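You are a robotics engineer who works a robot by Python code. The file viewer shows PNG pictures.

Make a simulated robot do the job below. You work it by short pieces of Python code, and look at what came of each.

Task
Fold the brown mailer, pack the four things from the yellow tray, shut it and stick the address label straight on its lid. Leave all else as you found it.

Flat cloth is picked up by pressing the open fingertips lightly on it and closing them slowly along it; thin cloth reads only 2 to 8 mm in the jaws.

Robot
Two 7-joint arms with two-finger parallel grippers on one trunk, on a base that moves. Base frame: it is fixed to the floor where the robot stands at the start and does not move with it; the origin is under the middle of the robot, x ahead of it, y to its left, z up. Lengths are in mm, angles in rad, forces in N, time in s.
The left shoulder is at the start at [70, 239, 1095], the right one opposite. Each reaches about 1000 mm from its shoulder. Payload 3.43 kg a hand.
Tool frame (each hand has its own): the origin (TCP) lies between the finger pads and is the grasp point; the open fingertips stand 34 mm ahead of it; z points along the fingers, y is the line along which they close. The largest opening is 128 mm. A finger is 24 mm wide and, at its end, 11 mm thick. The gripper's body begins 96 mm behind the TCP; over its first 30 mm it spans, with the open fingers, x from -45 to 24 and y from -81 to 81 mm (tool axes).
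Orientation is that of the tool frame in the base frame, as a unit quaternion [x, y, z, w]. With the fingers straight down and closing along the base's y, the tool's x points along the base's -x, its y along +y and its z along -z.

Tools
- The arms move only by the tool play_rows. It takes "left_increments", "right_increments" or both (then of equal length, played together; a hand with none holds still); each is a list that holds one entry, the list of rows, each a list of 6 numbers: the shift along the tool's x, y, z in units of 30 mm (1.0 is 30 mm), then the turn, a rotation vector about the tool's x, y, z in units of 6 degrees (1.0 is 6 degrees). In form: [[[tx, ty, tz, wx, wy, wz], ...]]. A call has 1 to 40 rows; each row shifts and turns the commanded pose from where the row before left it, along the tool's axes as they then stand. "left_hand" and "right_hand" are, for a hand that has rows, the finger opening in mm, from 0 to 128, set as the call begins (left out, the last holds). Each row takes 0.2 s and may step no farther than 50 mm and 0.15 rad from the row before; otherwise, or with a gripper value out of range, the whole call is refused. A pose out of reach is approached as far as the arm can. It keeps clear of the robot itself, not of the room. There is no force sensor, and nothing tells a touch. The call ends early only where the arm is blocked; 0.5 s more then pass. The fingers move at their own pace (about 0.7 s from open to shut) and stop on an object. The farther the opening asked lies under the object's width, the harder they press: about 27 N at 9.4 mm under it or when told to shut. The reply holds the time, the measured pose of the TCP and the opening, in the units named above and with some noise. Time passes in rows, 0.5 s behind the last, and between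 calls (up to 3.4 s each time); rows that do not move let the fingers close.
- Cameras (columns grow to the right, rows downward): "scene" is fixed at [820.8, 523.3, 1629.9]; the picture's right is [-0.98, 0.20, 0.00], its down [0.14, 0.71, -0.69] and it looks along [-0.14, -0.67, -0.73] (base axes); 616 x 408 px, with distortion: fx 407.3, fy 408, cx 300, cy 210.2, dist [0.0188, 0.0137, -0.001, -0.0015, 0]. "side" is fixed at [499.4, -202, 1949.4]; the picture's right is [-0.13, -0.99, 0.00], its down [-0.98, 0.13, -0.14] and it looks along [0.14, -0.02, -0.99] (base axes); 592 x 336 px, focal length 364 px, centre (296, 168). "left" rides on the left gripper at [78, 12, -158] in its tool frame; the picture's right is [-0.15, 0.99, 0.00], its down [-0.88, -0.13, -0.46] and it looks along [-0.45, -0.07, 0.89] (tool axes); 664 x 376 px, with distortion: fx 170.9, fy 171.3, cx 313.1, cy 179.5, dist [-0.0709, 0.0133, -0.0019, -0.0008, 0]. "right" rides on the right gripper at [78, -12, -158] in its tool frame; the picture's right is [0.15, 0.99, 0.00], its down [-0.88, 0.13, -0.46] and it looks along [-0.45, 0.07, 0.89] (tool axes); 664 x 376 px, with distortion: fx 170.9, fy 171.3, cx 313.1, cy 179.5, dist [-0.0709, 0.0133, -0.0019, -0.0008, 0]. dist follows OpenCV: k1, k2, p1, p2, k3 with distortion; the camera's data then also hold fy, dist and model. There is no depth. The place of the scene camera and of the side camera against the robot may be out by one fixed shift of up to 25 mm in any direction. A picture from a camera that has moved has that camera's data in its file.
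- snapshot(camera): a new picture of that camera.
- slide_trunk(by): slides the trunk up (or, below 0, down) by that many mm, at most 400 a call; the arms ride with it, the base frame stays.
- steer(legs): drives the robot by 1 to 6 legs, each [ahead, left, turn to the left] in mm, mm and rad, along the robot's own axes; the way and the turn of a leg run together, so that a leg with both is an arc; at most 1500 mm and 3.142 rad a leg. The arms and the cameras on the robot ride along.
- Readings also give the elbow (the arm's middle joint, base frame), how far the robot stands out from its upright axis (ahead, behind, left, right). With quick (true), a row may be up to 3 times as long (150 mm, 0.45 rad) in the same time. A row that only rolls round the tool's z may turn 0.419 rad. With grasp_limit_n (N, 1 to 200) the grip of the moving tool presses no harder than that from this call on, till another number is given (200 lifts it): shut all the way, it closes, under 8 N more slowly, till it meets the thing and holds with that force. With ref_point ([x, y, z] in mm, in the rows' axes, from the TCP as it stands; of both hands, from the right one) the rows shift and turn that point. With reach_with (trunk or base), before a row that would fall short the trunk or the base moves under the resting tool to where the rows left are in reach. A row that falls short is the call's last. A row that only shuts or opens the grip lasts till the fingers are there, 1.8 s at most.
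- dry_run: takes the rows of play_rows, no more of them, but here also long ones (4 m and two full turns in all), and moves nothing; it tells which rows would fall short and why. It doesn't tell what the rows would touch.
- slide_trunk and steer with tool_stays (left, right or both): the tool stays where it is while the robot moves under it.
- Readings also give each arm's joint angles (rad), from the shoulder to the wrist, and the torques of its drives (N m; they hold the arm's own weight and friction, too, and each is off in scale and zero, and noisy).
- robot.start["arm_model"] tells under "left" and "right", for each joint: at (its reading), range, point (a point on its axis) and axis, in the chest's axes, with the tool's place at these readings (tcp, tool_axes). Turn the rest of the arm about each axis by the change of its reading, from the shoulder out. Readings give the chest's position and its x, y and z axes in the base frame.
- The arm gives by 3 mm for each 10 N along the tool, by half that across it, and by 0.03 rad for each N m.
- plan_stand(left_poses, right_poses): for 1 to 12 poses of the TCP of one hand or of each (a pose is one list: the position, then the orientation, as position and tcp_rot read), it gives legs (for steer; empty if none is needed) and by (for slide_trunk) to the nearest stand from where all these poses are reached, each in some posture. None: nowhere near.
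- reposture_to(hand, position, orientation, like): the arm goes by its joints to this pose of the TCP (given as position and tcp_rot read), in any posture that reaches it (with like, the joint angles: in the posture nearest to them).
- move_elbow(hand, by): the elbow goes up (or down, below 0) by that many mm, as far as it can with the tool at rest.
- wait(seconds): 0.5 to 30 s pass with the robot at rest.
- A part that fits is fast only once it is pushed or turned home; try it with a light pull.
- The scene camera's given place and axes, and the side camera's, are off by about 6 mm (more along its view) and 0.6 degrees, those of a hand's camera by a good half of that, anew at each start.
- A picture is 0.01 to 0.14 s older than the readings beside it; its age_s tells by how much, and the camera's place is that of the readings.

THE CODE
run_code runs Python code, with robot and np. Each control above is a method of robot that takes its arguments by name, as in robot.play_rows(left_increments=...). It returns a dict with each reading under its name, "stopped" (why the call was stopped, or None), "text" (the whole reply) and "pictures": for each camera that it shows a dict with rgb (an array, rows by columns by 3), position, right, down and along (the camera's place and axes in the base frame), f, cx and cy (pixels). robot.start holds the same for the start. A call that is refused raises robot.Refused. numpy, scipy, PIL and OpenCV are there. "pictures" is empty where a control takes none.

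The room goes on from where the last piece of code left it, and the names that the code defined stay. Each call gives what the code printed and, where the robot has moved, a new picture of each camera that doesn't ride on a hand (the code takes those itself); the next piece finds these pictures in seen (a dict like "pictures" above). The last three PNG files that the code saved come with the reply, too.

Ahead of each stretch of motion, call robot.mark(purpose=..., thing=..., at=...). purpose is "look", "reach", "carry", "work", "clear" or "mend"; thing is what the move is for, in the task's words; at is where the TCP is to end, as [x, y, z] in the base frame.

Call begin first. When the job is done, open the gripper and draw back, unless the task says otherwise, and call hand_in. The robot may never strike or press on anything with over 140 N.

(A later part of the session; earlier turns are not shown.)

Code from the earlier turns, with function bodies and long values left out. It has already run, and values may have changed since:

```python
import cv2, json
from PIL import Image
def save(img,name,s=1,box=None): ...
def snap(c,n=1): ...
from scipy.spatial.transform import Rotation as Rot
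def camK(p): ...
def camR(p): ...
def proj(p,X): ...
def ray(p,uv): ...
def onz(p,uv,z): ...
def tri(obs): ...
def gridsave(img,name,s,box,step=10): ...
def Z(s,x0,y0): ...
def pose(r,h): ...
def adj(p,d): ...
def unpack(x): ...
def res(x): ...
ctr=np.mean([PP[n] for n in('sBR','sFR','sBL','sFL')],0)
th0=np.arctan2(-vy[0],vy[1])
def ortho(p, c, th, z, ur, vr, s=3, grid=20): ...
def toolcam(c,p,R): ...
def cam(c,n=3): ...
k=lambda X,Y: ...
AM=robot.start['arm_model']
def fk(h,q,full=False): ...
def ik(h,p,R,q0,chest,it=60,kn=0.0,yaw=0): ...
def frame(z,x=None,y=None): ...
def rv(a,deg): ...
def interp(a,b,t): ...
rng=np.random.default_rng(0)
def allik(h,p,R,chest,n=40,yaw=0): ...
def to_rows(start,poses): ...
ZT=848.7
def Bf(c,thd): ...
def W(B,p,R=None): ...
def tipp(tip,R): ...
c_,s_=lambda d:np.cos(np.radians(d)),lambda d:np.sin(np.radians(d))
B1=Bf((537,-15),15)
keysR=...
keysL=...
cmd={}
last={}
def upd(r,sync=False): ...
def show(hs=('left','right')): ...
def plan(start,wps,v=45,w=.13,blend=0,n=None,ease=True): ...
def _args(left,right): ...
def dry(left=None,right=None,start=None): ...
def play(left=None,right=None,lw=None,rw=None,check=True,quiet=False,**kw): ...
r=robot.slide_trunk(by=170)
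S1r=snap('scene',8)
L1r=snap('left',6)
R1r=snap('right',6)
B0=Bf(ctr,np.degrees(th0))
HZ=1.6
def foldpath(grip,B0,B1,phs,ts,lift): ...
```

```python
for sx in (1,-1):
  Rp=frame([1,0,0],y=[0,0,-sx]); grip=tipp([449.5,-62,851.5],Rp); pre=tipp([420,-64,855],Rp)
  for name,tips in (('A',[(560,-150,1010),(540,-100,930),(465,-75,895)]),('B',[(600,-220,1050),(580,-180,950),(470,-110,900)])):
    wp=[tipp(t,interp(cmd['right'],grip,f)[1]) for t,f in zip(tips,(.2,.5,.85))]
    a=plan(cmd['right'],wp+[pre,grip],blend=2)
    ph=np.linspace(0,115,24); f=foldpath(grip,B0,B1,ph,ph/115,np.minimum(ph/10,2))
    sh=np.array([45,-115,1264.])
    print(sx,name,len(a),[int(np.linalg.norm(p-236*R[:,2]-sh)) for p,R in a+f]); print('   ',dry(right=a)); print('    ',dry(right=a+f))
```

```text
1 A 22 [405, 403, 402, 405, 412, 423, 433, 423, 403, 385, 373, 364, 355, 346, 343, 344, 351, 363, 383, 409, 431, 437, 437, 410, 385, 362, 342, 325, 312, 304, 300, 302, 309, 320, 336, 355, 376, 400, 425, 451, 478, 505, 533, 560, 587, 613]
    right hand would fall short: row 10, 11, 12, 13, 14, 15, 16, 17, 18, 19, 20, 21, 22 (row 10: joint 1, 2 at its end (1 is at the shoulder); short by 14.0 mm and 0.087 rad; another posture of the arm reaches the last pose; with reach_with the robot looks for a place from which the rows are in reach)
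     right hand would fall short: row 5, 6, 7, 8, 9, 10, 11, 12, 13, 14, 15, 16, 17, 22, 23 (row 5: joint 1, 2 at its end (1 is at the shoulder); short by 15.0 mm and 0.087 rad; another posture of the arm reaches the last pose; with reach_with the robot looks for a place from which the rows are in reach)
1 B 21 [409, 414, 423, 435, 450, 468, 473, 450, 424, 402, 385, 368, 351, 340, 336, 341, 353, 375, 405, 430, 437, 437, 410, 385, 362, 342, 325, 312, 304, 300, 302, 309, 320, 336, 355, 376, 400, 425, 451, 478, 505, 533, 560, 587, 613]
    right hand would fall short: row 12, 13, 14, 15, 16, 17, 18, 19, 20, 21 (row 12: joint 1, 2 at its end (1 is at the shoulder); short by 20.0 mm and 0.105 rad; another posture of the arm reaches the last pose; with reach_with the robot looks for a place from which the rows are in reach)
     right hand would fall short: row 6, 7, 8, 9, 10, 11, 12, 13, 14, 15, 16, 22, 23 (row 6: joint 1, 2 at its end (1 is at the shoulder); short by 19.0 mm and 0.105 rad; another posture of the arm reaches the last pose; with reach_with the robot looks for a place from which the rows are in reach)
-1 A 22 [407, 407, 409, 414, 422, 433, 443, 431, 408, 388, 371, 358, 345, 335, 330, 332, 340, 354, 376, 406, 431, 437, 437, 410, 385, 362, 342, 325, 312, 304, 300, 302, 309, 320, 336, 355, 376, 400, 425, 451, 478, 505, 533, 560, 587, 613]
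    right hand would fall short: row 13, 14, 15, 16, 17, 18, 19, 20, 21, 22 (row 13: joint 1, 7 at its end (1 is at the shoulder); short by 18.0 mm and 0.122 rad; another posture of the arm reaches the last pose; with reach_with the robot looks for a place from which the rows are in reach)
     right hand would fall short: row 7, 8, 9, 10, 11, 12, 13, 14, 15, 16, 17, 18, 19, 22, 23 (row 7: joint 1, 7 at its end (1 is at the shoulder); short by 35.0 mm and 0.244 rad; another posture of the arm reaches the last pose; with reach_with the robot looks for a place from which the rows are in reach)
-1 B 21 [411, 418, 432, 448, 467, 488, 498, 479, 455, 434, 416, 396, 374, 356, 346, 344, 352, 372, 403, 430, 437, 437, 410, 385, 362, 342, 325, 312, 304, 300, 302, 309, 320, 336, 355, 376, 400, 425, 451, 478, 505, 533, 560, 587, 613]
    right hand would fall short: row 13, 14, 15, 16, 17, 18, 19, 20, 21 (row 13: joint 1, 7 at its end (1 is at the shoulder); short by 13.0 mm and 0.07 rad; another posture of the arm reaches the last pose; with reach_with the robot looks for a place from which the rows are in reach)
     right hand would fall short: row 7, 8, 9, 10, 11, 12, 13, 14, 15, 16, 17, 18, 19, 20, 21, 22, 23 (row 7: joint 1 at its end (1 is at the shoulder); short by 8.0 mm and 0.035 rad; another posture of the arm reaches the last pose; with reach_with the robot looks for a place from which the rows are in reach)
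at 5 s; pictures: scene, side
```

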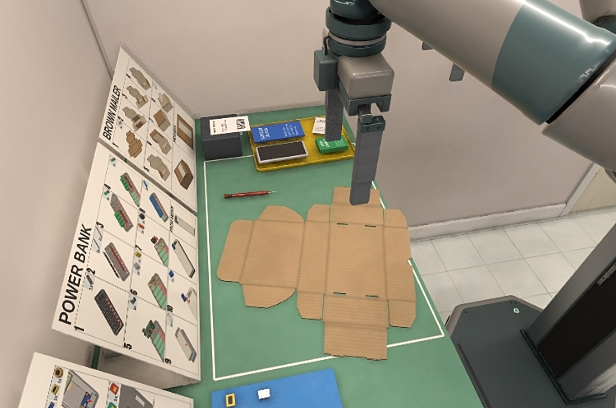

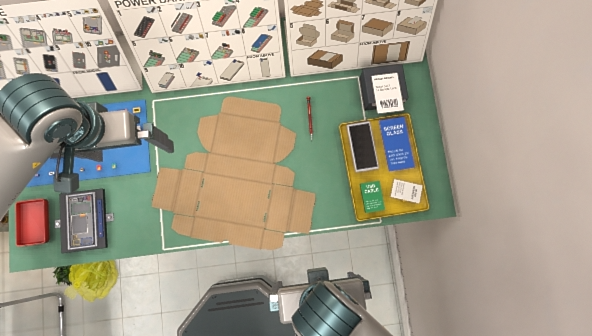

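```python
chest=np.array(last['chest position'])
def track(h,q,poses,kn=.05,chest_=None):
    rg=np.array(AM[h]['range']); Q=[];E=[];EL=[]
    for p,R in poses:
        q,e,pts=ik(h,p,R,q,np.array(last['chest position']) if chest_ is None else chest_,6,kn); q,e,pts=ik(h,p,R,q,np.array(last['chest position']) if chest_ is None else chest_,10,0); Q.append(q);E.append(e);EL.append(pts[3])
    Q=np.array(Q); return Q,max(E),np.min(np.minimum(Q-rg[:,0],rg[:,1]-Q)),np.abs(np.diff(Q,axis=0)).max(),np.array(EL)
qn=np.array(last['right_joint angles'])
for sx in (1,-1):
    Rp=frame([1,0,0],y=[0,0,-sx]); grip=tipp([449.5,-62,851.5],Rp); pre=tipp([420,-64,855],Rp)
    air=tipp([430,-110,930],rv([0,1,0],8)@Rp)
    a=plan(air,[pre,grip],blend=2); ph=np.linspace(0,115,24); f=foldpath(grip,B0,B1,ph,ph/115,np.minimum(ph/10,2))
    for mg,q,el in allik('right',*air,chest,30):
        Q,e,m,dq,EL=track('right',q,a+f)
        tips=[];els=[]
        for t in np.linspace(0,1,21):
            P_,R_,pts,_=fk('right',qn+(q-qn)*t,True); tips.append(chest+P_+34*R_[:,2]); els.append(chest+pts[3])
        tips=np.array(tips)
        print(sx,q,el.round(),'| e %.3f m %.2f dq %.2f'%(e,m,dq),Q[-1],'| travel %.1f'%np.abs(q-qn).sum(),tips.min(0).round(),tips.max(0).round())
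```

```text
1 [-0.56 -0.33  0.22  2.49 -2.51  0.59  0.81] [-143.   19.  902.] | e 0.048 m 0.00 dq 0.32 [ 1.05  0.65 -1.06  1.47 -1.52  1.93  2.18] | travel 10.3 [ 372. -297.  930.] [ 591. -110. 1216.]
1 [-0.37  0.67 -0.6   2.49 -0.96 -0.95 -0.36] [ -56. -365.  931.] | e 0.053 m 0.00 dq 0.21 [ 1.13  0.68 -1.21  1.47  1.7  -1.84 -0.97] | travel 7.9 [ 372. -374.  867.] [ 471. -110. 1216.]
1 [ 0.1   0.93 -1.24  2.49 -1.05 -1.38 -0.06] [  87. -439.  986.] | e 0.053 m 0.00 dq 0.19 [ 1.2   0.7  -1.34  1.47  1.77 -1.77 -0.98] | travel 7.8 [ 372. -458.  866.] [ 452. -110. 1216.]
1 [-0.59  0.13 -0.11  2.49 -0.32 -0.49 -1.22] [-162. -164.  892.] | e 0.052 m 0.00 dq 0.21 [ 1.07  0.66 -1.1   1.47  1.65 -1.9  -0.96] | travel 8.8 [ 372. -271.  894.] [ 475. -110. 1216.]
1 [-0.59 -0.08  0.04  2.49  0.16 -0.47 -1.77] [-165.  -78.  892.] | e 0.050 m 0.00 dq 0.19 [ 1.05  0.65 -1.06  1.47  1.63 -1.93 -0.96] | travel 9.0 [ 372. -241.  911.] [ 460. -110. 1216.]
-1 [-0.57 -0.27  0.17  2.49 -2.6   0.55 -2.22] [-151.   -5.  899.] | e 0.048 m 0.00 dq 0.23 [ 1.06  0.65 -1.08  1.47 -1.5   1.91 -0.96] | travel 13.2 [ 372. -299.  930.] [ 592. -110. 1216.]
-1 [-0.59  0.11 -0.1   2.49 -0.29 -0.49  1.89] [-163. -160.  891.] | e 0.051 m 0.00 dq 0.20 [ 1.04  0.64 -1.04  1.47  1.61 -1.94  2.18] | travel 8.0 [ 372. -269.  894.] [ 474. -110. 1216.]
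-1 [-0.59 -0.16  0.09  2.49  0.32 -0.49  1.18] [-162.  -49.  894.] | e 0.049 m 0.00 dq 0.20 [ 1.03  0.64 -1.02  1.47  1.6  -1.95  2.18] | travel 6.7 [ 372. -234.  919.] [ 455. -110. 1216.]
-1 [-0.01  0.9  -1.09  2.49  2.09  1.3  -0.11] [  57. -431.  975.] | e 1.281 m 0.00 dq 0.68 [ 1.63  0.65 -2.08  1.47  2.16 -1.37  2.  ] | travel 7.0 [ 372. -208.  930.] [ 499. -110. 1216.]
-1 [ 2.95  2.32  2.28  2.49  2.12  1.16 -0.2 ] [   8. -411.  955.] | e 2.086 m 0.00 dq 0.28 [ 2.97  2.57  2.57  2.07  2.86  2.01 -2.77] | travel 8.8 [-330. -208.  784.] [ 430.  201. 1645.]
at 5 s; pictures: none, as the robot has not moved
```

```python
chest=np.array(last['chest position'])+[0,0,70]
for sx in (1,):
    Rp=frame([1,0,0],y=[0,0,-sx]); grip=tipp([449.5,-62,851.5],Rp); pre=tipp([420,-64,855],Rp)
    air=tipp([410,-90,915],rv([0,1,0],5)@Rp)
    a=plan(air,[pre,grip],blend=2); ph=np.linspace(0,115,24); f=foldpath(grip,B0,B1,ph,ph/115,np.minimum(ph/10,2))
    for mg,q,el in allik('right',*air,chest,40):
        Q,e,m,dq,EL=track('right',q,a+f,chest_=chest)
        tips=[];els=[]
        for t in np.linspace(0,1,21):
            P_,R_,pts,_=fk('right',qn+(q-qn)*t,True); tips.append(chest+P_+34*R_[:,2]); els.append(chest+pts[3])
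        tips=np.array(tips)
        print(sx,q,el.round(),'| e %.3f m %.2f dq %.2f'%(e,m,dq),Q[-1],'| travel %.1f'%np.abs(q-qn).sum(),tips.min(0).round(),tips.max(0).round(), tips[tips[:,0]>440][:,2].min(initial=9999).round())
```

```text
1 [-0.67  0.02 -0.09  2.22  2.19  0.11  2.48] [-194. -122.  977.] | e 2.450 m 0.00 dq 0.40 [ 2.09 -0.07 -2.57  1.73  2.86 -0.69  3.  ] | travel 6.6 [ 372. -208.  915.] [ 450.  -90. 1286.] 995.0
1 [-0.37  0.65 -0.76  2.22 -1.36 -0.93  0.02] [ -62. -354.  995.] | e 0.000 m 0.13 dq 0.20 [ 1.05  0.65 -1.25  1.38  1.63 -1.75 -1.06] | travel 7.8 [ 372. -448.  873.] [ 489.  -90. 1286.] 873.0
1 [-0.67  0.02 -0.09  2.22 -0.94 -0.11 -0.67] [-194. -120.  977.] | e 0.000 m 0.12 dq 0.26 [ 0.98  0.62 -1.11  1.38  1.55 -1.83 -1.06] | travel 9.2 [ 372. -323.  909.] [ 537.  -90. 1286.] 910.0
1 [-0.    0.82 -1.27  2.22 -1.29 -1.32  0.13] [  57. -407. 1020.] | e 0.000 m 0.13 dq 0.19 [ 1.12  0.66 -1.37  1.38  1.7  -1.68 -1.06] | travel 7.6 [ 372. -507.  865.] [ 450.  -90. 1286.] 865.0
1 [-0.67 -0.07 -0.03  2.22  0.23 -0.07 -1.87] [-195.  -85.  979.] | e 0.000 m 0.08 dq 0.17 [ 0.9   0.58 -0.95  1.38  1.45 -1.93 -1.06] | travel 9.3 [ 372. -249.  906.] [ 495.  -90. 1286.] 912.0
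1 [-0.67 -0.19  0.07  2.21 -1.97  0.18  0.28] [-190.  -36.  983.] | e 0.000 m 0.13 dq 0.48 [ 1.    0.63 -1.15  1.38  1.57 -1.81 -1.06] | travel 9.6 [ 372. -364.  915.] [ 588.  -90. 1286.] 977.0
at 5 s; pictures: none, as the robot has not moved
```

```python
def handpts(w=128,h='right'):
    P_=[]
    for sy in(1,-1):
        for x in(-12,12):
            for z in np.arange(34,-97,-10):
                th=11 if z>-5 else 17
                P_+=[[x,sy*w/2,z],[x,sy*(w/2+th),z]]
    for z in(-96,-111,-126,-145,-165):
        for y in np.linspace(-1,1,9)*max(64,w/2+17):
            P_+=[[24,y,z],[-24,y,z]]
        for y in(-20,0,20): P_+=[[-45,y,z]]
    sy=12 if h=='left' else -12
    for dx in(-20,22):
        for dy in(-20,20):
            for dz in(-32,12): P_.append([78+dx,sy+dy,-158+dz])
    for z in(-180,-210,-236,-270):
        for a_ in range(0,360,30): P_.append([52*c_(a_),52*s_(a_),z])
    return np.array(P_,float)
Rp=frame([1,0,0],y=[0,0,-1])
for tip in ([385,-100,950],[370,-90,930],[370,-80,900]):
  for like in ([-0.37,0.65,-0.76,2.22,-1.36,-0.93,0.02],[-0.57,0.4,-0.45,2.22,-1.3,-0.55,-0.2]):
    air=tipp(tip,Rp); q,e,pts=ik('right',*air,like,chest)
    A=[];els=[]
    for t in np.linspace(0,1,41):
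        P_,R_,pts,_=fk('right',qn+(q-qn)*t,True); A.append(chest+P_+handpts()@R_.T); els.append(chest+pts[3])
    A=np.vstack(A); els=np.array(els)
    print(tip,q,round(e,4),'lowest over table',A[A[:,0]>435][:,2].min(initial=9999).round(),'ymin',A[:,1].min().round(),'elbow ymin',els[:,1].min().round())
```

```text
[385, -100, 950] [-0.44  0.69 -0.75  2.27 -1.5  -0.96  0.11] 0.0 lowest over table 836.0 ymin -514.0 elbow ymin -543.0
[385, -100, 950] [-0.67  0.37 -0.35  2.27 -1.6  -0.5   0.09] 0.0 lowest over table 853.0 ymin -461.0 elbow ymin -543.0
[370, -90, 930] [-0.46  0.65 -0.78  2.21 -1.59 -0.96  0.17] 0.0001 lowest over table 831.0 ymin -528.0 elbow ymin -543.0
[370, -90, 930] [-0.68  0.36 -0.39  2.21 -1.75 -0.53  0.23] 0.0 lowest over table 838.0 ymin -481.0 elbow ymin -543.0
[370, -80, 900] [-0.45  0.61 -0.79  2.12 -1.65 -0.95  0.24] 0.0 lowest over table 806.0 ymin -548.0 elbow ymin -543.0
[370, -80, 900] [-0.66  0.34 -0.42  2.12 -1.87 -0.56  0.35] 0.0 lowest over table 818.0 ymin -510.0 elbow ymin -543.0
at 5 s; pictures: none, as the robot has not moved
```

```python
def sweep(h,q0,q1,ch):
    A=[];els=[];T=[]
    for t in np.linspace(0,1,31):
        P_,R_,pts,_=fk(h,q0+(q1-q0)*t,True); A.append(ch+P_+handpts(128,h)@R_.T); els.append(ch+pts[3]); T.append(ch+P_)
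    A=np.vstack(A); els=np.array(els); T=np.array(T)
    return 'low %.0f ymin %.0f elb %.0f len %.0f'%(A[A[:,0]>435][:,2].min(initial=9999),A[:,1].min(),els[:,1].min(),np.linalg.norm(np.diff(T,axis=0),axis=1).sum())
for tip,el in (([430,-100,1000],0),([480,-100,1000],10),([520,-100,980],25),([540,-100,1000],35)):
    air=tipp(tip,rv([0,1,0],el)@Rp)
    for mg,q,e_ in allik('right',*air,chest,20):
        if abs(q[0])<2 and q[1]<1.7:
            a=plan(air,[tipp([425,-70,905],Rp),pre,grip],blend=2); Q,e,m,dq,EL=track('right',q,a+f,chest_=chest)
            print(tip,el,q,'e %.3f m %.2f'%(e,m),sweep('right',qn,q,chest))
```

```text
[430, -100, 1000] 0 [-0.61 -0.26  0.14  2.38 -2.23  0.33  0.55] e 0.000 m 0.13 low 944 ymin -436 elb -543 len 619
[430, -100, 1000] 0 [-0.59  0.2  -0.2   2.38 -0.94 -0.34 -0.61] e 0.000 m 0.07 low 894 ymin -427 elb -543 len 599
[430, -100, 1000] 0 [-0.62 -0.01 -0.05  2.38 -0.17 -0.2  -1.43] e 0.000 m 0.11 low 901 ymin -417 elb -543 len 511
[430, -100, 1000] 0 [ 0.26  0.9  -1.49  2.38 -1.25 -1.49  0.07] e 0.000 m 0.13 low 861 ymin -560 elb -543 len 857
[480, -100, 1000] 10 [-0.31  0.48 -0.43  2.44  2.47  0.86  2.47] e 2.450 m 0.00 low 926 ymin -396 elb -543 len 383
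[480, -100, 1000] 10 [-0.24  0.58 -0.55  2.44 -0.75 -0.96 -0.53] e 0.000 m 0.10 low 880 ymin -436 elb -543 len 643
[480, -100, 1000] 10 [-0.43 -0.06 -0.02  2.44 -0.   -0.62 -1.63] e 0.000 m 0.10 low 908 ymin -419 elb -543 len 474
[480, -100, 1000] 10 [ 0.28  0.89 -1.27  2.44 -0.87 -1.4  -0.09] e 0.000 m 0.10 low 878 ymin -518 elb -543 len 771
[480, -100, 1000] 10 [-0.4  -0.37  0.21  2.44 -2.69  0.71  0.91] e 0.000 m 0.02 low 926 ymin -426 elb -543 len 641
[480, -100, 1000] 10 [ 0.75  0.9  -1.85  2.44  2.3   1.67 -2.99] e 1.137 m 0.00 low 926 ymin -426 elb -543 len 425
[520, -100, 980] 25 [-0.18  0.14 -0.16  2.45 -0.13 -1.13 -1.34] e 0.000 m 0.08 low 894 ymin -429 elb -543 len 539
[520, -100, 980] 25 [ 0.18  0.76 -0.84  2.45 -0.35 -1.35 -0.45] e 0.000 m 0.08 low 886 ymin -458 elb -543 len 671
[540, -100, 1000] 35 [ 0.11  0.4  -0.36  2.46 -0.02 -1.55 -1.03] e 0.000 m 0.05 low 918 ymin -431 elb -543 len 580
[540, -100, 1000] 35 [ 0.85  0.91 -1.41  2.46  0.03 -1.54 -0.1 ] e 0.000 m 0.05 low 920 ymin -478 elb -543 len 689
at 5 s; pictures: none, as the robot has not moved
```

```python
air=tipp([490,-100,1030],rv([0,1,0],14)@Rp)
q,e,pts=ik('right',*air,[-0.25,0.45,-0.4,2.44,-0.55,-0.9,-0.8],chest); print(q,e,sweep('right',qn,q,chest))
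if q[3]>2.48:
    air=tipp([515,-100,1030],rv([0,1,0],14)@Rp)
    q,e,pts=ik('right',*air,[-0.25,0.45,-0.4,2.44,-0.55,-0.9,-0.8],chest); print(q,e,sweep('right',qn,q,chest))
assert e<1e-3
robot.mark(purpose='reach',thing='brown mailer',at=[416,-62,851])
r=robot.slide_trunk(by=70); upd(r,True)
r=robot.reposture_to(hand='right',position=air[0].tolist(),orientation=Rot.from_matrix(air[1]).as_quat().tolist(),like=q.tolist()); upd(r,True); cmd['right']=air; show()
a=plan(air,[tipp([430,-70,905],Rp),pre,grip],blend=2); print(dry(right=a)); print(dry(right=a+f))
```

```text
[-0.21  0.46 -0.41  2.51 -0.46 -1.05 -0.85] 0.052252391029955256 low 900 ymin -424 elb -543 len 578
[-0.14  0.46 -0.41  2.49 -0.42 -1.06 -0.86] 2.4823101391579287e-08 low 912 ymin -425 elb -543 len 576
Traceback (most recent call last):
  File "code18", line 10, in <module>
    r=robot.reposture_to(hand='right',position=air[0].tolist(),orientation=Rot.from_matrix(air[1]).as_quat().tolist(),like=q.tolist()); upd(r,True); cmd['right']=air; show()
Refused: it found no way there; nothing moved
at 6 s; pictures: scene, side
```

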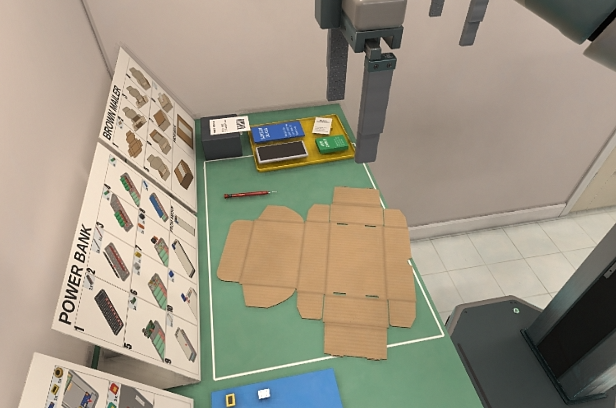

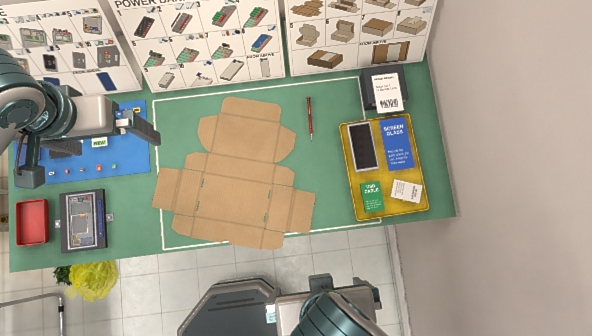

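```python
show(); chest=np.array(last['chest position']); qn=np.array(last['right_joint angles']); rg=np.array(AM['right']['range'])
def devs(h,q0,q1,ch):
    T=np.array([ch+fk(h,q0+(q1-q0)*t)[0] for t in np.linspace(0,1,13)])
    d=T[-1]-T[0]; s=np.clip((T-T[0])@d/(d@d),0,1)
    return np.linalg.norm(T-T[0]-s[:,None]*d,axis=1).max(), min(T[0,2],T[-1,2])-T[:,2].min(), np.linalg.norm(np.diff(T,axis=0),axis=1).sum()
cands=[]
for i in range(260):
    tip=[rng.uniform(420,620),rng.uniform(-330,-60),rng.uniform(950,1100)]; el=rng.uniform(0,50); az=rng.uniform(-15,30); ro=rng.uniform(-40,40)
    A_=tipp(tip,rv([0,0,1],az)@rv([0,1,0],el)@Rp@rv([0,0,1],ro))
    q2=rng.uniform(0,1.1); q,e,pts=ik('right',*A_,[-0.3+q2*.5,q2,-q2*1.1,2.3,-0.4,-1,-.8],chest,30)
    if e>1e-3 or np.min(np.minimum(q-rg[:,0],rg[:,1]-q))<.1: continue
    dv,sk,ln=devs('right',qn,q,chest)
    if dv<175 and sk<35: cands.append((ln+np.linalg.norm(A_[0]-pre[0]),dv,sk,q,A_,np.round([*tip,el,az,ro])))
cands.sort(key=lambda c:c[0])
for c in cands[:8]: print(np.round(c[:3]),c[3],c[5],sweep('right',qn,c[3],chest))
```

```text
left tip [ 672.86  110.9  1313.8 ] err [0. 0. 0.] rot [0. 0. 0.] w 127.9 q [ 1.92  0.03 -1.49  0.89 -1.35  1.86 -2.23] elb [445.1, 344.9, 1483.3]
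right tip [ 375.76 -209.26 1281.7 ] err [0. 0. 0.] rot [0. 0. 0.] w 128.3 q [-0.13  2.34  0.4   2.22  2.31 -1.27  0.75] elb [116.6, -410.9, 1634.2]
t 6.2 chest [-22.0, 125.0, 1332.5]
[599.  59.   0.] [-0.77  1.02  0.35  2.4   0.79 -0.59 -0.89] [ 424. -246.  980.   34.   24.   27.] low 1022 ymin -424 elb -541 len 357
[637.  92.   0.] [-0.32  1.28 -0.14  2.29  0.63 -0.51 -1.29] [ 493. -220.  979.   35.   28.  -14.] low 918 ymin -441 elb -541 len 401
[645.  83.   0.] [-0.59  1.34  0.05  2.39  0.21 -0.63 -1.11] [ 478. -257.  996.   34.   15.  -33.] low 939 ymin -423 elb -541 len 381
[646.  75.   0.] [-0.93  1.05  0.56  2.37  0.85 -0.44 -1.03] [ 438. -288. 1028.   28.   20.   18.] low 1078 ymin -456 elb -541 len 344
[658. 105.   0.] [ 0.11  1.11 -0.23  2.41  0.74 -1.23 -1.49] [ 514. -219. 1024.   47.   14.  -32.] low 976 ymin -434 elb -541 len 386
[662.  67.   0.] [-0.6   1.15  0.23  2.29  0.42 -0.44 -0.3 ] [ 514. -282. 1037.   23.   16.   33.] low 973 ymin -443 elb -541 len 348
[667. 146.   0.] [-0.29  1.32 -0.4   2.39  0.06 -0.54 -0.08] [ 453. -183.  959.   34.   27.   27.] low 954 ymin -428 elb -541 len 482
[671.  80.   0.] [-0.79  1.02  0.42  2.39  0.17 -0.37 -1.05] [ 480. -295. 1077.   14.   12.  -20.] low 1005 ymin -439 elb -541 len 334
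at 6 s; pictures: none, as the robot has not moved
```

```python
best=None
for c in cands[:8]:
    a=plan(c[4],[tipp([415,-85,895],interp(c[4],grip,.85)[1]),pre,grip],blend=2); Q,e,m,dq,EL=track('right',c[3],a+f)
    A=np.vstack([p+handpts(50)@R.T for p,R in a[:-4]])
    print(c[5],'e %.3f m %.2f dq %.2f'%(e,m,dq),Q[len(a)-1],Q[-1],EL[len(a)-1].round(),A[A[:,0]>448][:,2].min(initial=9999).round())
    if best is None and e<1e-3 and m>.08: best=c
air=best[4]; print(best[5])
r=robot.reposture_to(hand='right',position=air[0].tolist(),orientation=Rot.from_matrix(air[1]).as_quat().tolist(),like=best[3].tolist()); upd(r,True); cmd['right']=air; show()
a=plan(air,[tipp([415,-85,895],interp(air,grip,.85)[1]),pre,grip],blend=2); print(dry(right=a)); print(dry(right=a+f))
```

```text
[ 424. -246.  980.   34.   24.   27.] e 0.000 m 0.07 dq 0.25 [-0.54 -0.14 -0.01  1.9  -0.32  0.21 -1.38] [ 0.93  0.6  -1.02  1.38  1.49 -1.89 -1.06] [-143.  -53.  952.] 9999.0
[ 493. -220.  979.   35.   28.  -14.] e 0.000 m 0.11 dq 0.21 [-0.54 -0.13 -0.01  1.9  -0.28  0.21 -1.42] [ 0.93  0.6  -1.01  1.38  1.49 -1.89 -1.06] [-144.  -56.  951.] 908.0
[ 478. -257.  996.   34.   15.  -33.] e 0.000 m 0.10 dq 0.23 [-0.54 -0.18  0.04  1.9  -0.57  0.23 -1.15] [ 0.95  0.61 -1.06  1.38  1.52 -1.87 -1.06] [-142.  -36.  954.] 939.0
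[ 438. -288. 1028.   28.   20.   18.] e 0.000 m 0.07 dq 0.19 [-0.54 -0.12 -0.03  1.9  -0.19  0.2  -1.5 ] [ 0.92  0.6  -1.    1.38  1.48 -1.9  -1.06] [-144.  -61.  951.] 1025.0
[ 514. -219. 1024.   47.   14.  -32.] e 0.000 m 0.03 dq 0.26 [-0.54 -0.17  0.02  1.9  -0.49  0.22 -1.23] [ 0.95  0.61 -1.04  1.38  1.51 -1.87 -1.06] [-143.  -42.  953.] 924.0
[ 514. -282. 1037.   23.   16.   33.] e 0.000 m 0.12 dq 0.27 [-0.53 -0.24  0.09  1.9  -0.79  0.27 -0.96] [ 0.97  0.62 -1.1   1.38  1.54 -1.84 -1.06] [-139.  -16.  957.] 922.0
[ 453. -183.  959.   34.   27.   27.] e 0.000 m 0.09 dq 0.55 [-0.44  0.27 -0.43  1.9  -1.85 -0.53  0.37] [ 1.    0.63 -1.15  1.38  1.58 -1.81 -1.06] [-107. -216.  945.] 954.0
[ 480. -295. 1077.   14.   12.  -20.] e 0.000 m 0.10 dq 0.17 [-0.54 -0.15 -0.    1.9  -0.36  0.21 -1.34] [ 0.94  0.61 -1.02  1.38  1.5  -1.89 -1.06] [-143.  -50.  952.] 971.0
[ 493. -220.  979.   35.   28.  -14.]
left tip [ 672.26  109.6  1314.8 ] err [0. 0. 0.] rot [0. 0. 0.] w 127.9 q [ 1.92  0.03 -1.49  0.89 -1.35  1.86 -2.23] elb [445.1, 344.9, 1483.3]
right tip [ 494.04 -219.37  979.95] err [0.81 0.29 0.83] rot [0.01 0.28 0.21] w 128.3 q [-0.32  1.29 -0.14  2.3   0.61 -0.52 -1.27] elb [36.2, -527.5, 1209.5]
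t 10.6 chest [-22.1, 122.5, 1332.8]
every row is in reach
every row is in reach
at 11 s; pictures: scene, side
```

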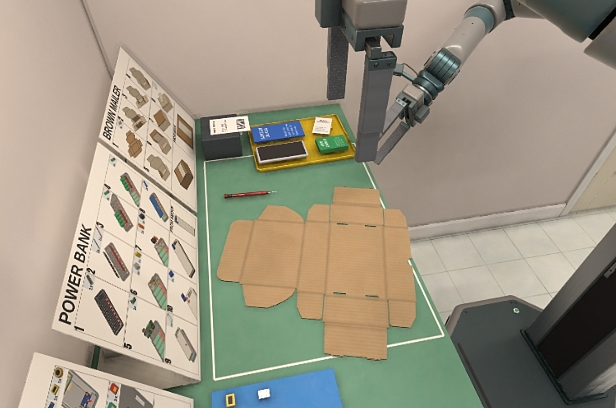

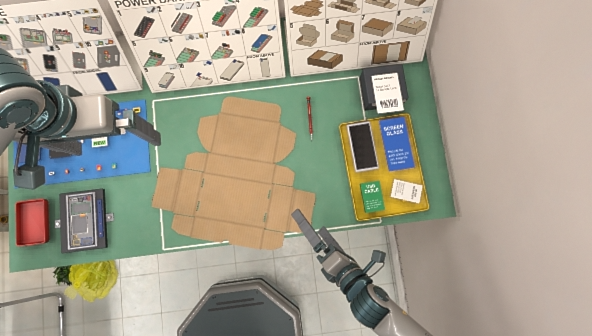

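```python
g0=tipp([442,-62,851.5],Rp)
a=plan(air,[tipp([408,-80,890],interp(air,grip,.85)[1]),tipp([412,-63,853],Rp),g0],blend=1.5)
play(right=a,rw=34)
Rc=cam('right'); Sc=cam('scene'); Dc=cam('side')
def overlay(p,segs,s=3,box=None,col=(255,0,0),pts=None):
    img=p['rgb']; x0,y0,x1,y1=box or (0,0,img.shape[1],img.shape[0])
    im=cv2.resize(img[y0:y1,x0:x1],None,fx=s,fy=s,interpolation=cv2.INTER_CUBIC).copy()
    def px(X):
        X=np.atleast_2d(X); Y=(X-p['position'])@camR(p).T; ok=(Y[:,2]>10)&(np.hypot(Y[:,0],Y[:,1])<2.6*Y[:,2])
        return ((proj(p,X)-[x0,y0]+.5)*s)[ok]
    for sg in segs:
        sg=np.array(sg,float); X=np.vstack([np.linspace(a_,b_,max(2,int(np.linalg.norm(b_-a_)/4))) for a_,b_ in zip(sg[:-1],sg[1:])])
        for u in px(X): cv2.circle(im,(int(u[0]),int(u[1])),1,col,-1)
    if pts is not None:
        for u in px(np.array(pts,float)): cv2.drawMarker(im,(int(u[0]),int(u[1])),(0,255,255),cv2.MARKER_CROSS,10,1)
    return im
def tips(h):
    p,R=pose(last,h); w=last[h+'_width']
    return [[p+R@[x,sy*y,34] for x,y in((12,w/2),(-12,w/2),(-12,w/2+11),(12,w/2+11),(12,w/2))] for sy in(1,-1)]
def put(im,n): Image.fromarray(im).save(n+'.png')
# blank model
def model(B,ang={},names=None):
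    g=lambda k:ang.get(k,0); out={}
    def T(M,ax,pt,deg):
        Q=np.eye(4); Q[:3,:3]=rv(ax,deg); pt=np.array([*pt,HZ]); Q[:3,3]=pt-Q[:3,:3]@pt; return M@Q
    def add(n,M,poly): P_=np.array([[u,v,HZ,1] for u,v in poly+poly[:1]]); out[n]=(P_@M.T)[:,:3]
    M0=np.eye(4); M0[:3,:3]=B[1]; M0[:3,3]=B[0]
    add('base',M0,[(-66.5,-108.5),(66.5,-108.5),(66.5,108.5),(-66.5,108.5)])
    for n,su in(('F',-1),('B',1)):
        M=T(M0,[0,-su,0],(su*66.5,0),g(n)); add(n,M,[(su*66.5,-105.5),(su*129.5,-105.5),(su*129.5,105.5),(su*66.5,105.5)])
        for m,sv in(('L',1),('R',-1)):
            E=T(M,[sv,0,0],(0,sv*105.5),g('e'+n+m)); add('e'+n+m,E,[(su*u,sv*v) for u,v in[(70,105.5),(70.5,165),(73,168),(111,168),(125,142),(127,105.5)]])
        if n=='B':
            M=T(M,[0,-1,0],(129.5,0),g('lid')); add('lid',M,[(129.5,-96.5),(259,-96.5),(259,96.5),(129.5,96.5)])
            add('tuck',T(M,[0,-1,0],(259,0),g('tuck')),[(259,-92.5),(298,-92.5),(311,-86),(316,-73),(316,73),(311,86),(298,92.5),(259,92.5)])
            for m,sv in(('L',1),('R',-1)):
                add('d'+m,T(M,[sv,0,0],(0,sv*96.5),g('d'+m)),[(u,sv*v) for u,v in[(132,96.5),(135,110),(146,124),(165,139),(187,151.5),(233,151.5),(251,98)]])
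    for m,sv in(('L',1),('R',-1)):
        M=T(M0,[sv,0,0],(0,sv*108.5),g('o'+m)); add('o'+m,M,[(-67,sv*108.5),(67,sv*108.5),(67,sv*171.5),(-67,sv*171.5)])
        M=T(M,[sv,0,0],(0,sv*171.5),g('i'+m)/2); M=T(M,[sv,0,0],(0,sv*178.5),g('i'+m)/2); add('i'+m,M,[(-64,sv*178.5),(64,sv*178.5),(61,sv*240),(-61,sv*240)])
    return out if names is None else {k:out[k] for k in names}
put(overlay(Rc,list(model(B0).values())+tips('right'),5,(160,40,480,300)),'a'); put(overlay(Sc,list(model(B0).values())+tips('right'),6,(320,160,520,370)),'b');put(overlay(Dc,list(model(B0).values())+tips('right'),8,(200,180,340,320)),'c')
```

```text
right tip [441.2 -61.1 851.5] err [-0.8  0.9  0. ] rot [0. 0. 0.] w 34.2 q [-0.56 -0.14 -0.01  1.92 -0.3   0.22 -1.41] elb [-152.4, -51.5, 956.8]
t 13.5 chest [-22.4, 126.0, 1333.7]
at 14 s; pictures: scene, side, a.png, b.png, c.png
```

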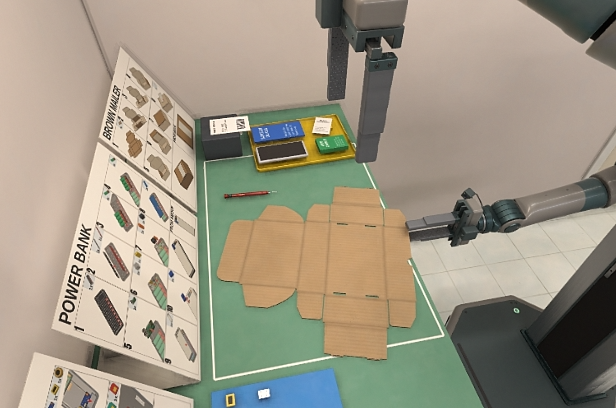

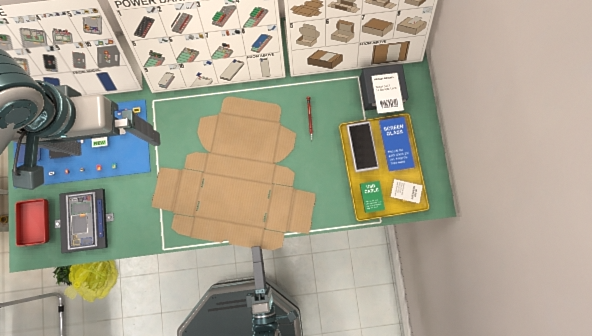

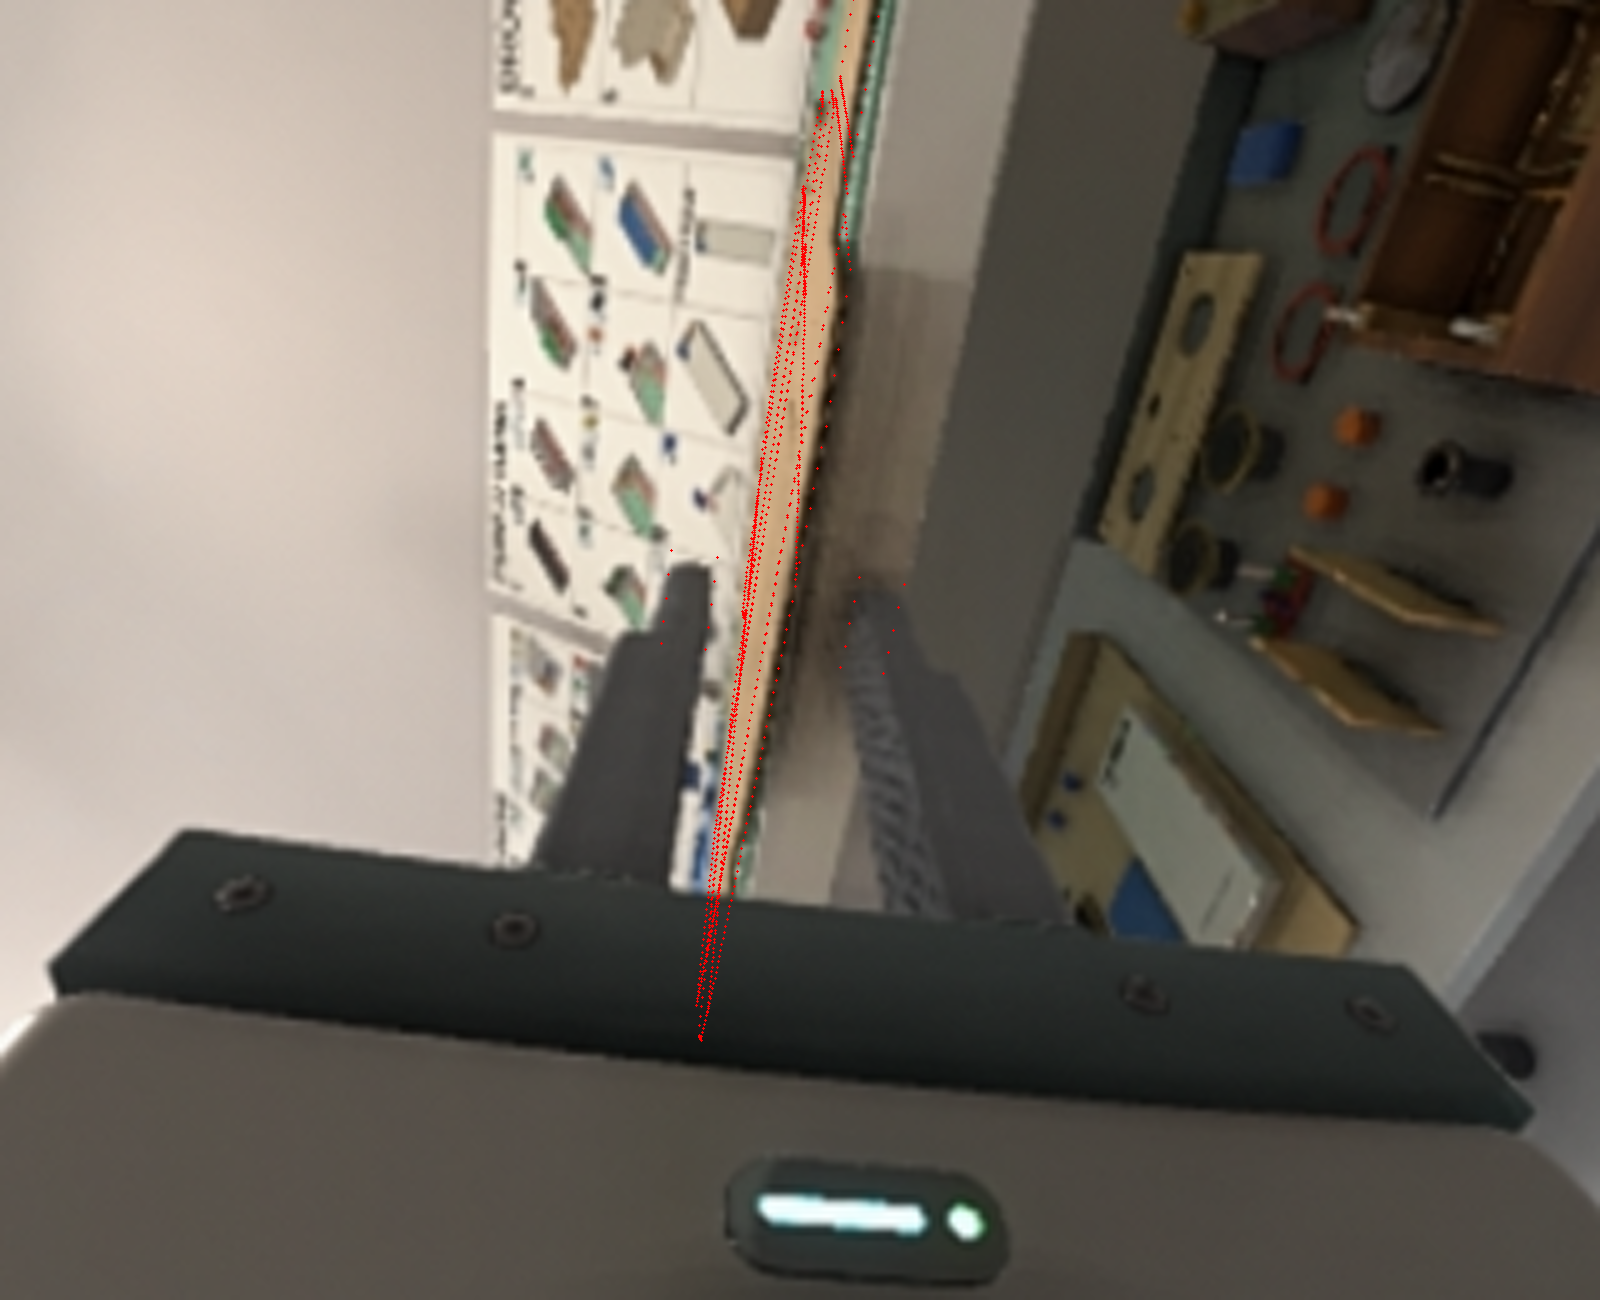

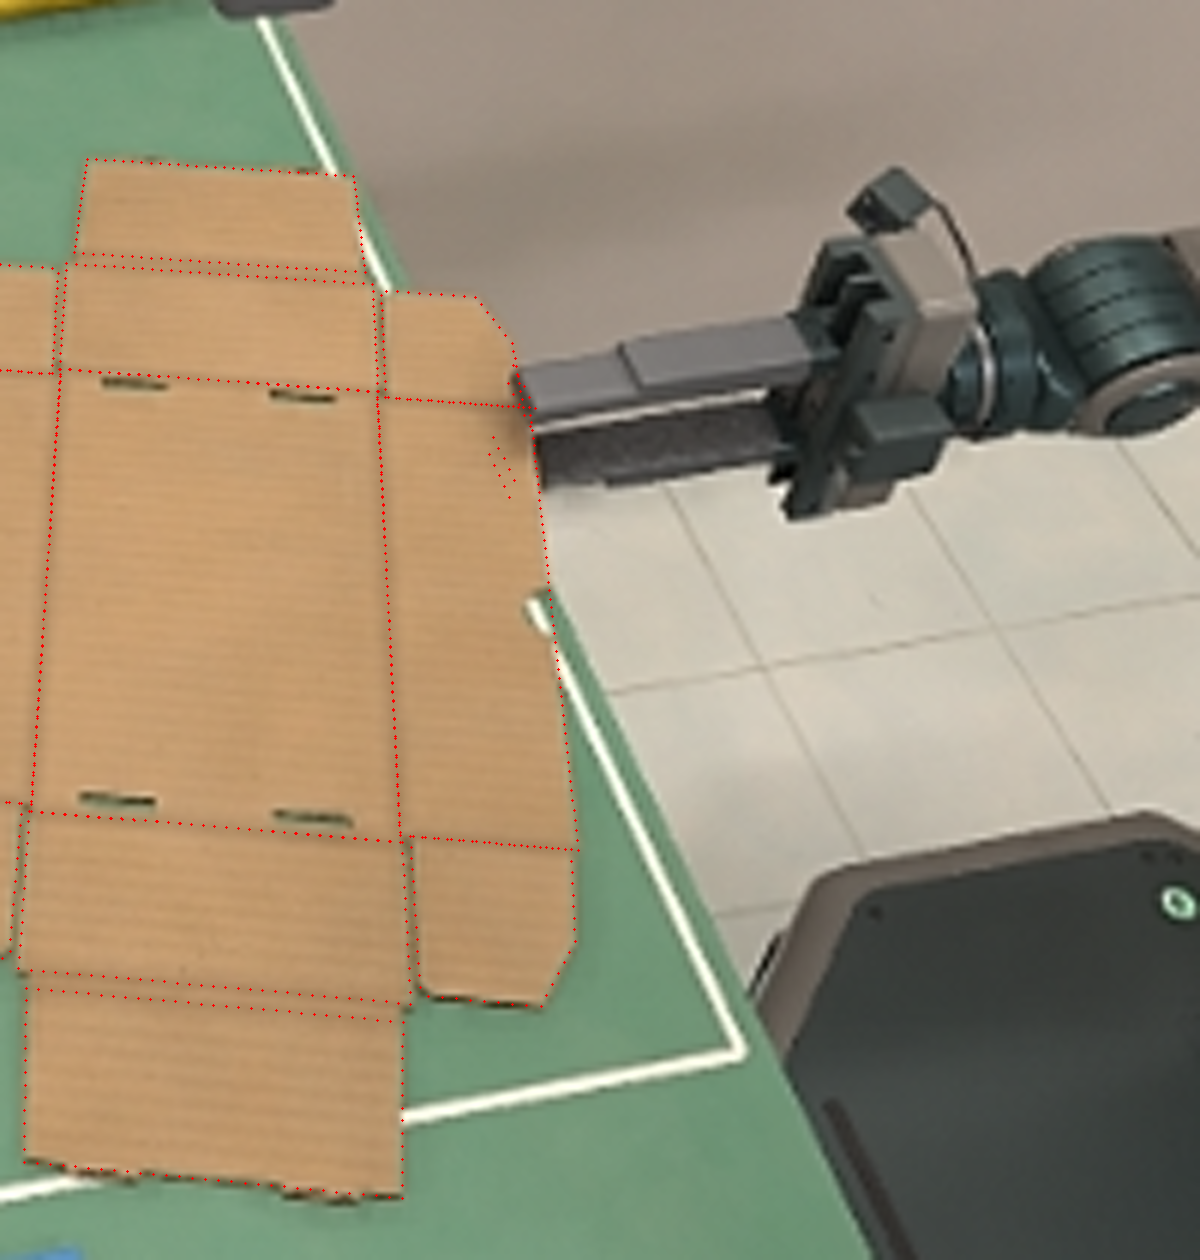

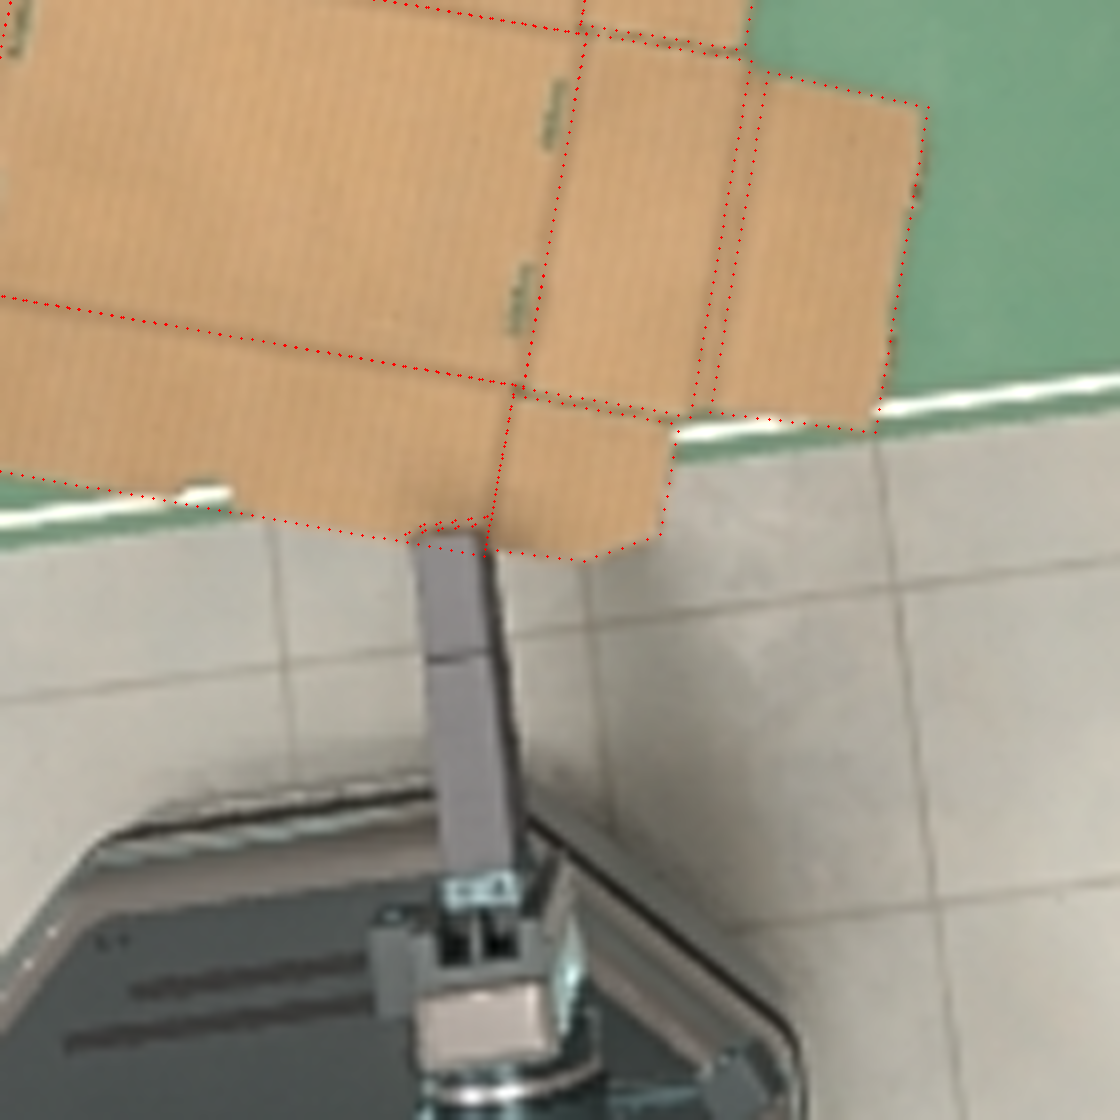

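```python
grip=tipp([450.5,-62.5,851.5],Rp)
play(right=plan(cmd['right'],[grip],n=2))
play(right=[grip],rw=0)
print(last['right_joint torques'])
robot.mark(purpose='work',thing='brown mailer: front wall',at=W(B1,[-66.5,-80,80]).tolist())
ph=np.linspace(0,60,13); f1=foldpath(grip,B0,B1,ph,ph/115,np.minimum(ph/10,1.5))
play(right=plan(cmd['right'],f1[1:],w=.11))
print(last['right_joint torques'])
Bm=interp(B0,B1,60/115)
def look(B,ang,hand=None,bs=(230,120,500,390),bd=(130,70,350,300),bh=None,extra=[]):
    global Sc,Dc,Hc
    Sc=cam('scene'); Dc=cam('side'); segs=list(model(B,ang).values())+extra
    put(overlay(Sc,segs,5,bs),'a'); put(overlay(Dc,segs,6,bd),'b')
    if hand: Hc=cam(hand); put(overlay(Hc,segs,3 if bh is None else 4,bh or (60,0,600,300)),'c')
look(Bm,{'F':60},'right')
```

```text
right tip [449.7 -63.2 851.4] err [-0.8 -0.7 -0.1] rot [0. 0. 0.] w 34.2 q [-0.54 -0.14 -0.01  1.91 -0.3   0.21 -1.4 ] elb [-145.4, -52.7, 953.0]
t 14.4 chest [-22.3, 126.1, 1333.7]
right tip [450.2 -63.4 851.9] err [-0.3 -0.9  0.4] rot [0. 0. 0.] w 2.8 q [-0.54 -0.14 -0.01  1.91 -0.3   0.21 -1.4 ] elb [-145.4, -52.7, 953.0]
t 15.0 chest [-22.3, 126.0, 1333.7]
[-4.26, -3.1, -2.82, 8.46, 0.16, 1.09, -0.08]
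right tip [ 470.36 -101.82  891.56] err [-0.58 -0.86  0.24] rot [ 0.17 -0.42 -0.27] w 2.7 q [-0.02  0.47 -0.13  2.33  0.59 -1.56 -1.14] elb [65.0, -305.9, 950.6]
t 17.8 chest [-21.4, 123.9, 1333.4]
[5.42, 8.11, 1.78, 5.01, 0.5, -0.12, -0.06]
at 18 s; pictures: scene, side, a.png, b.png, c.png
```

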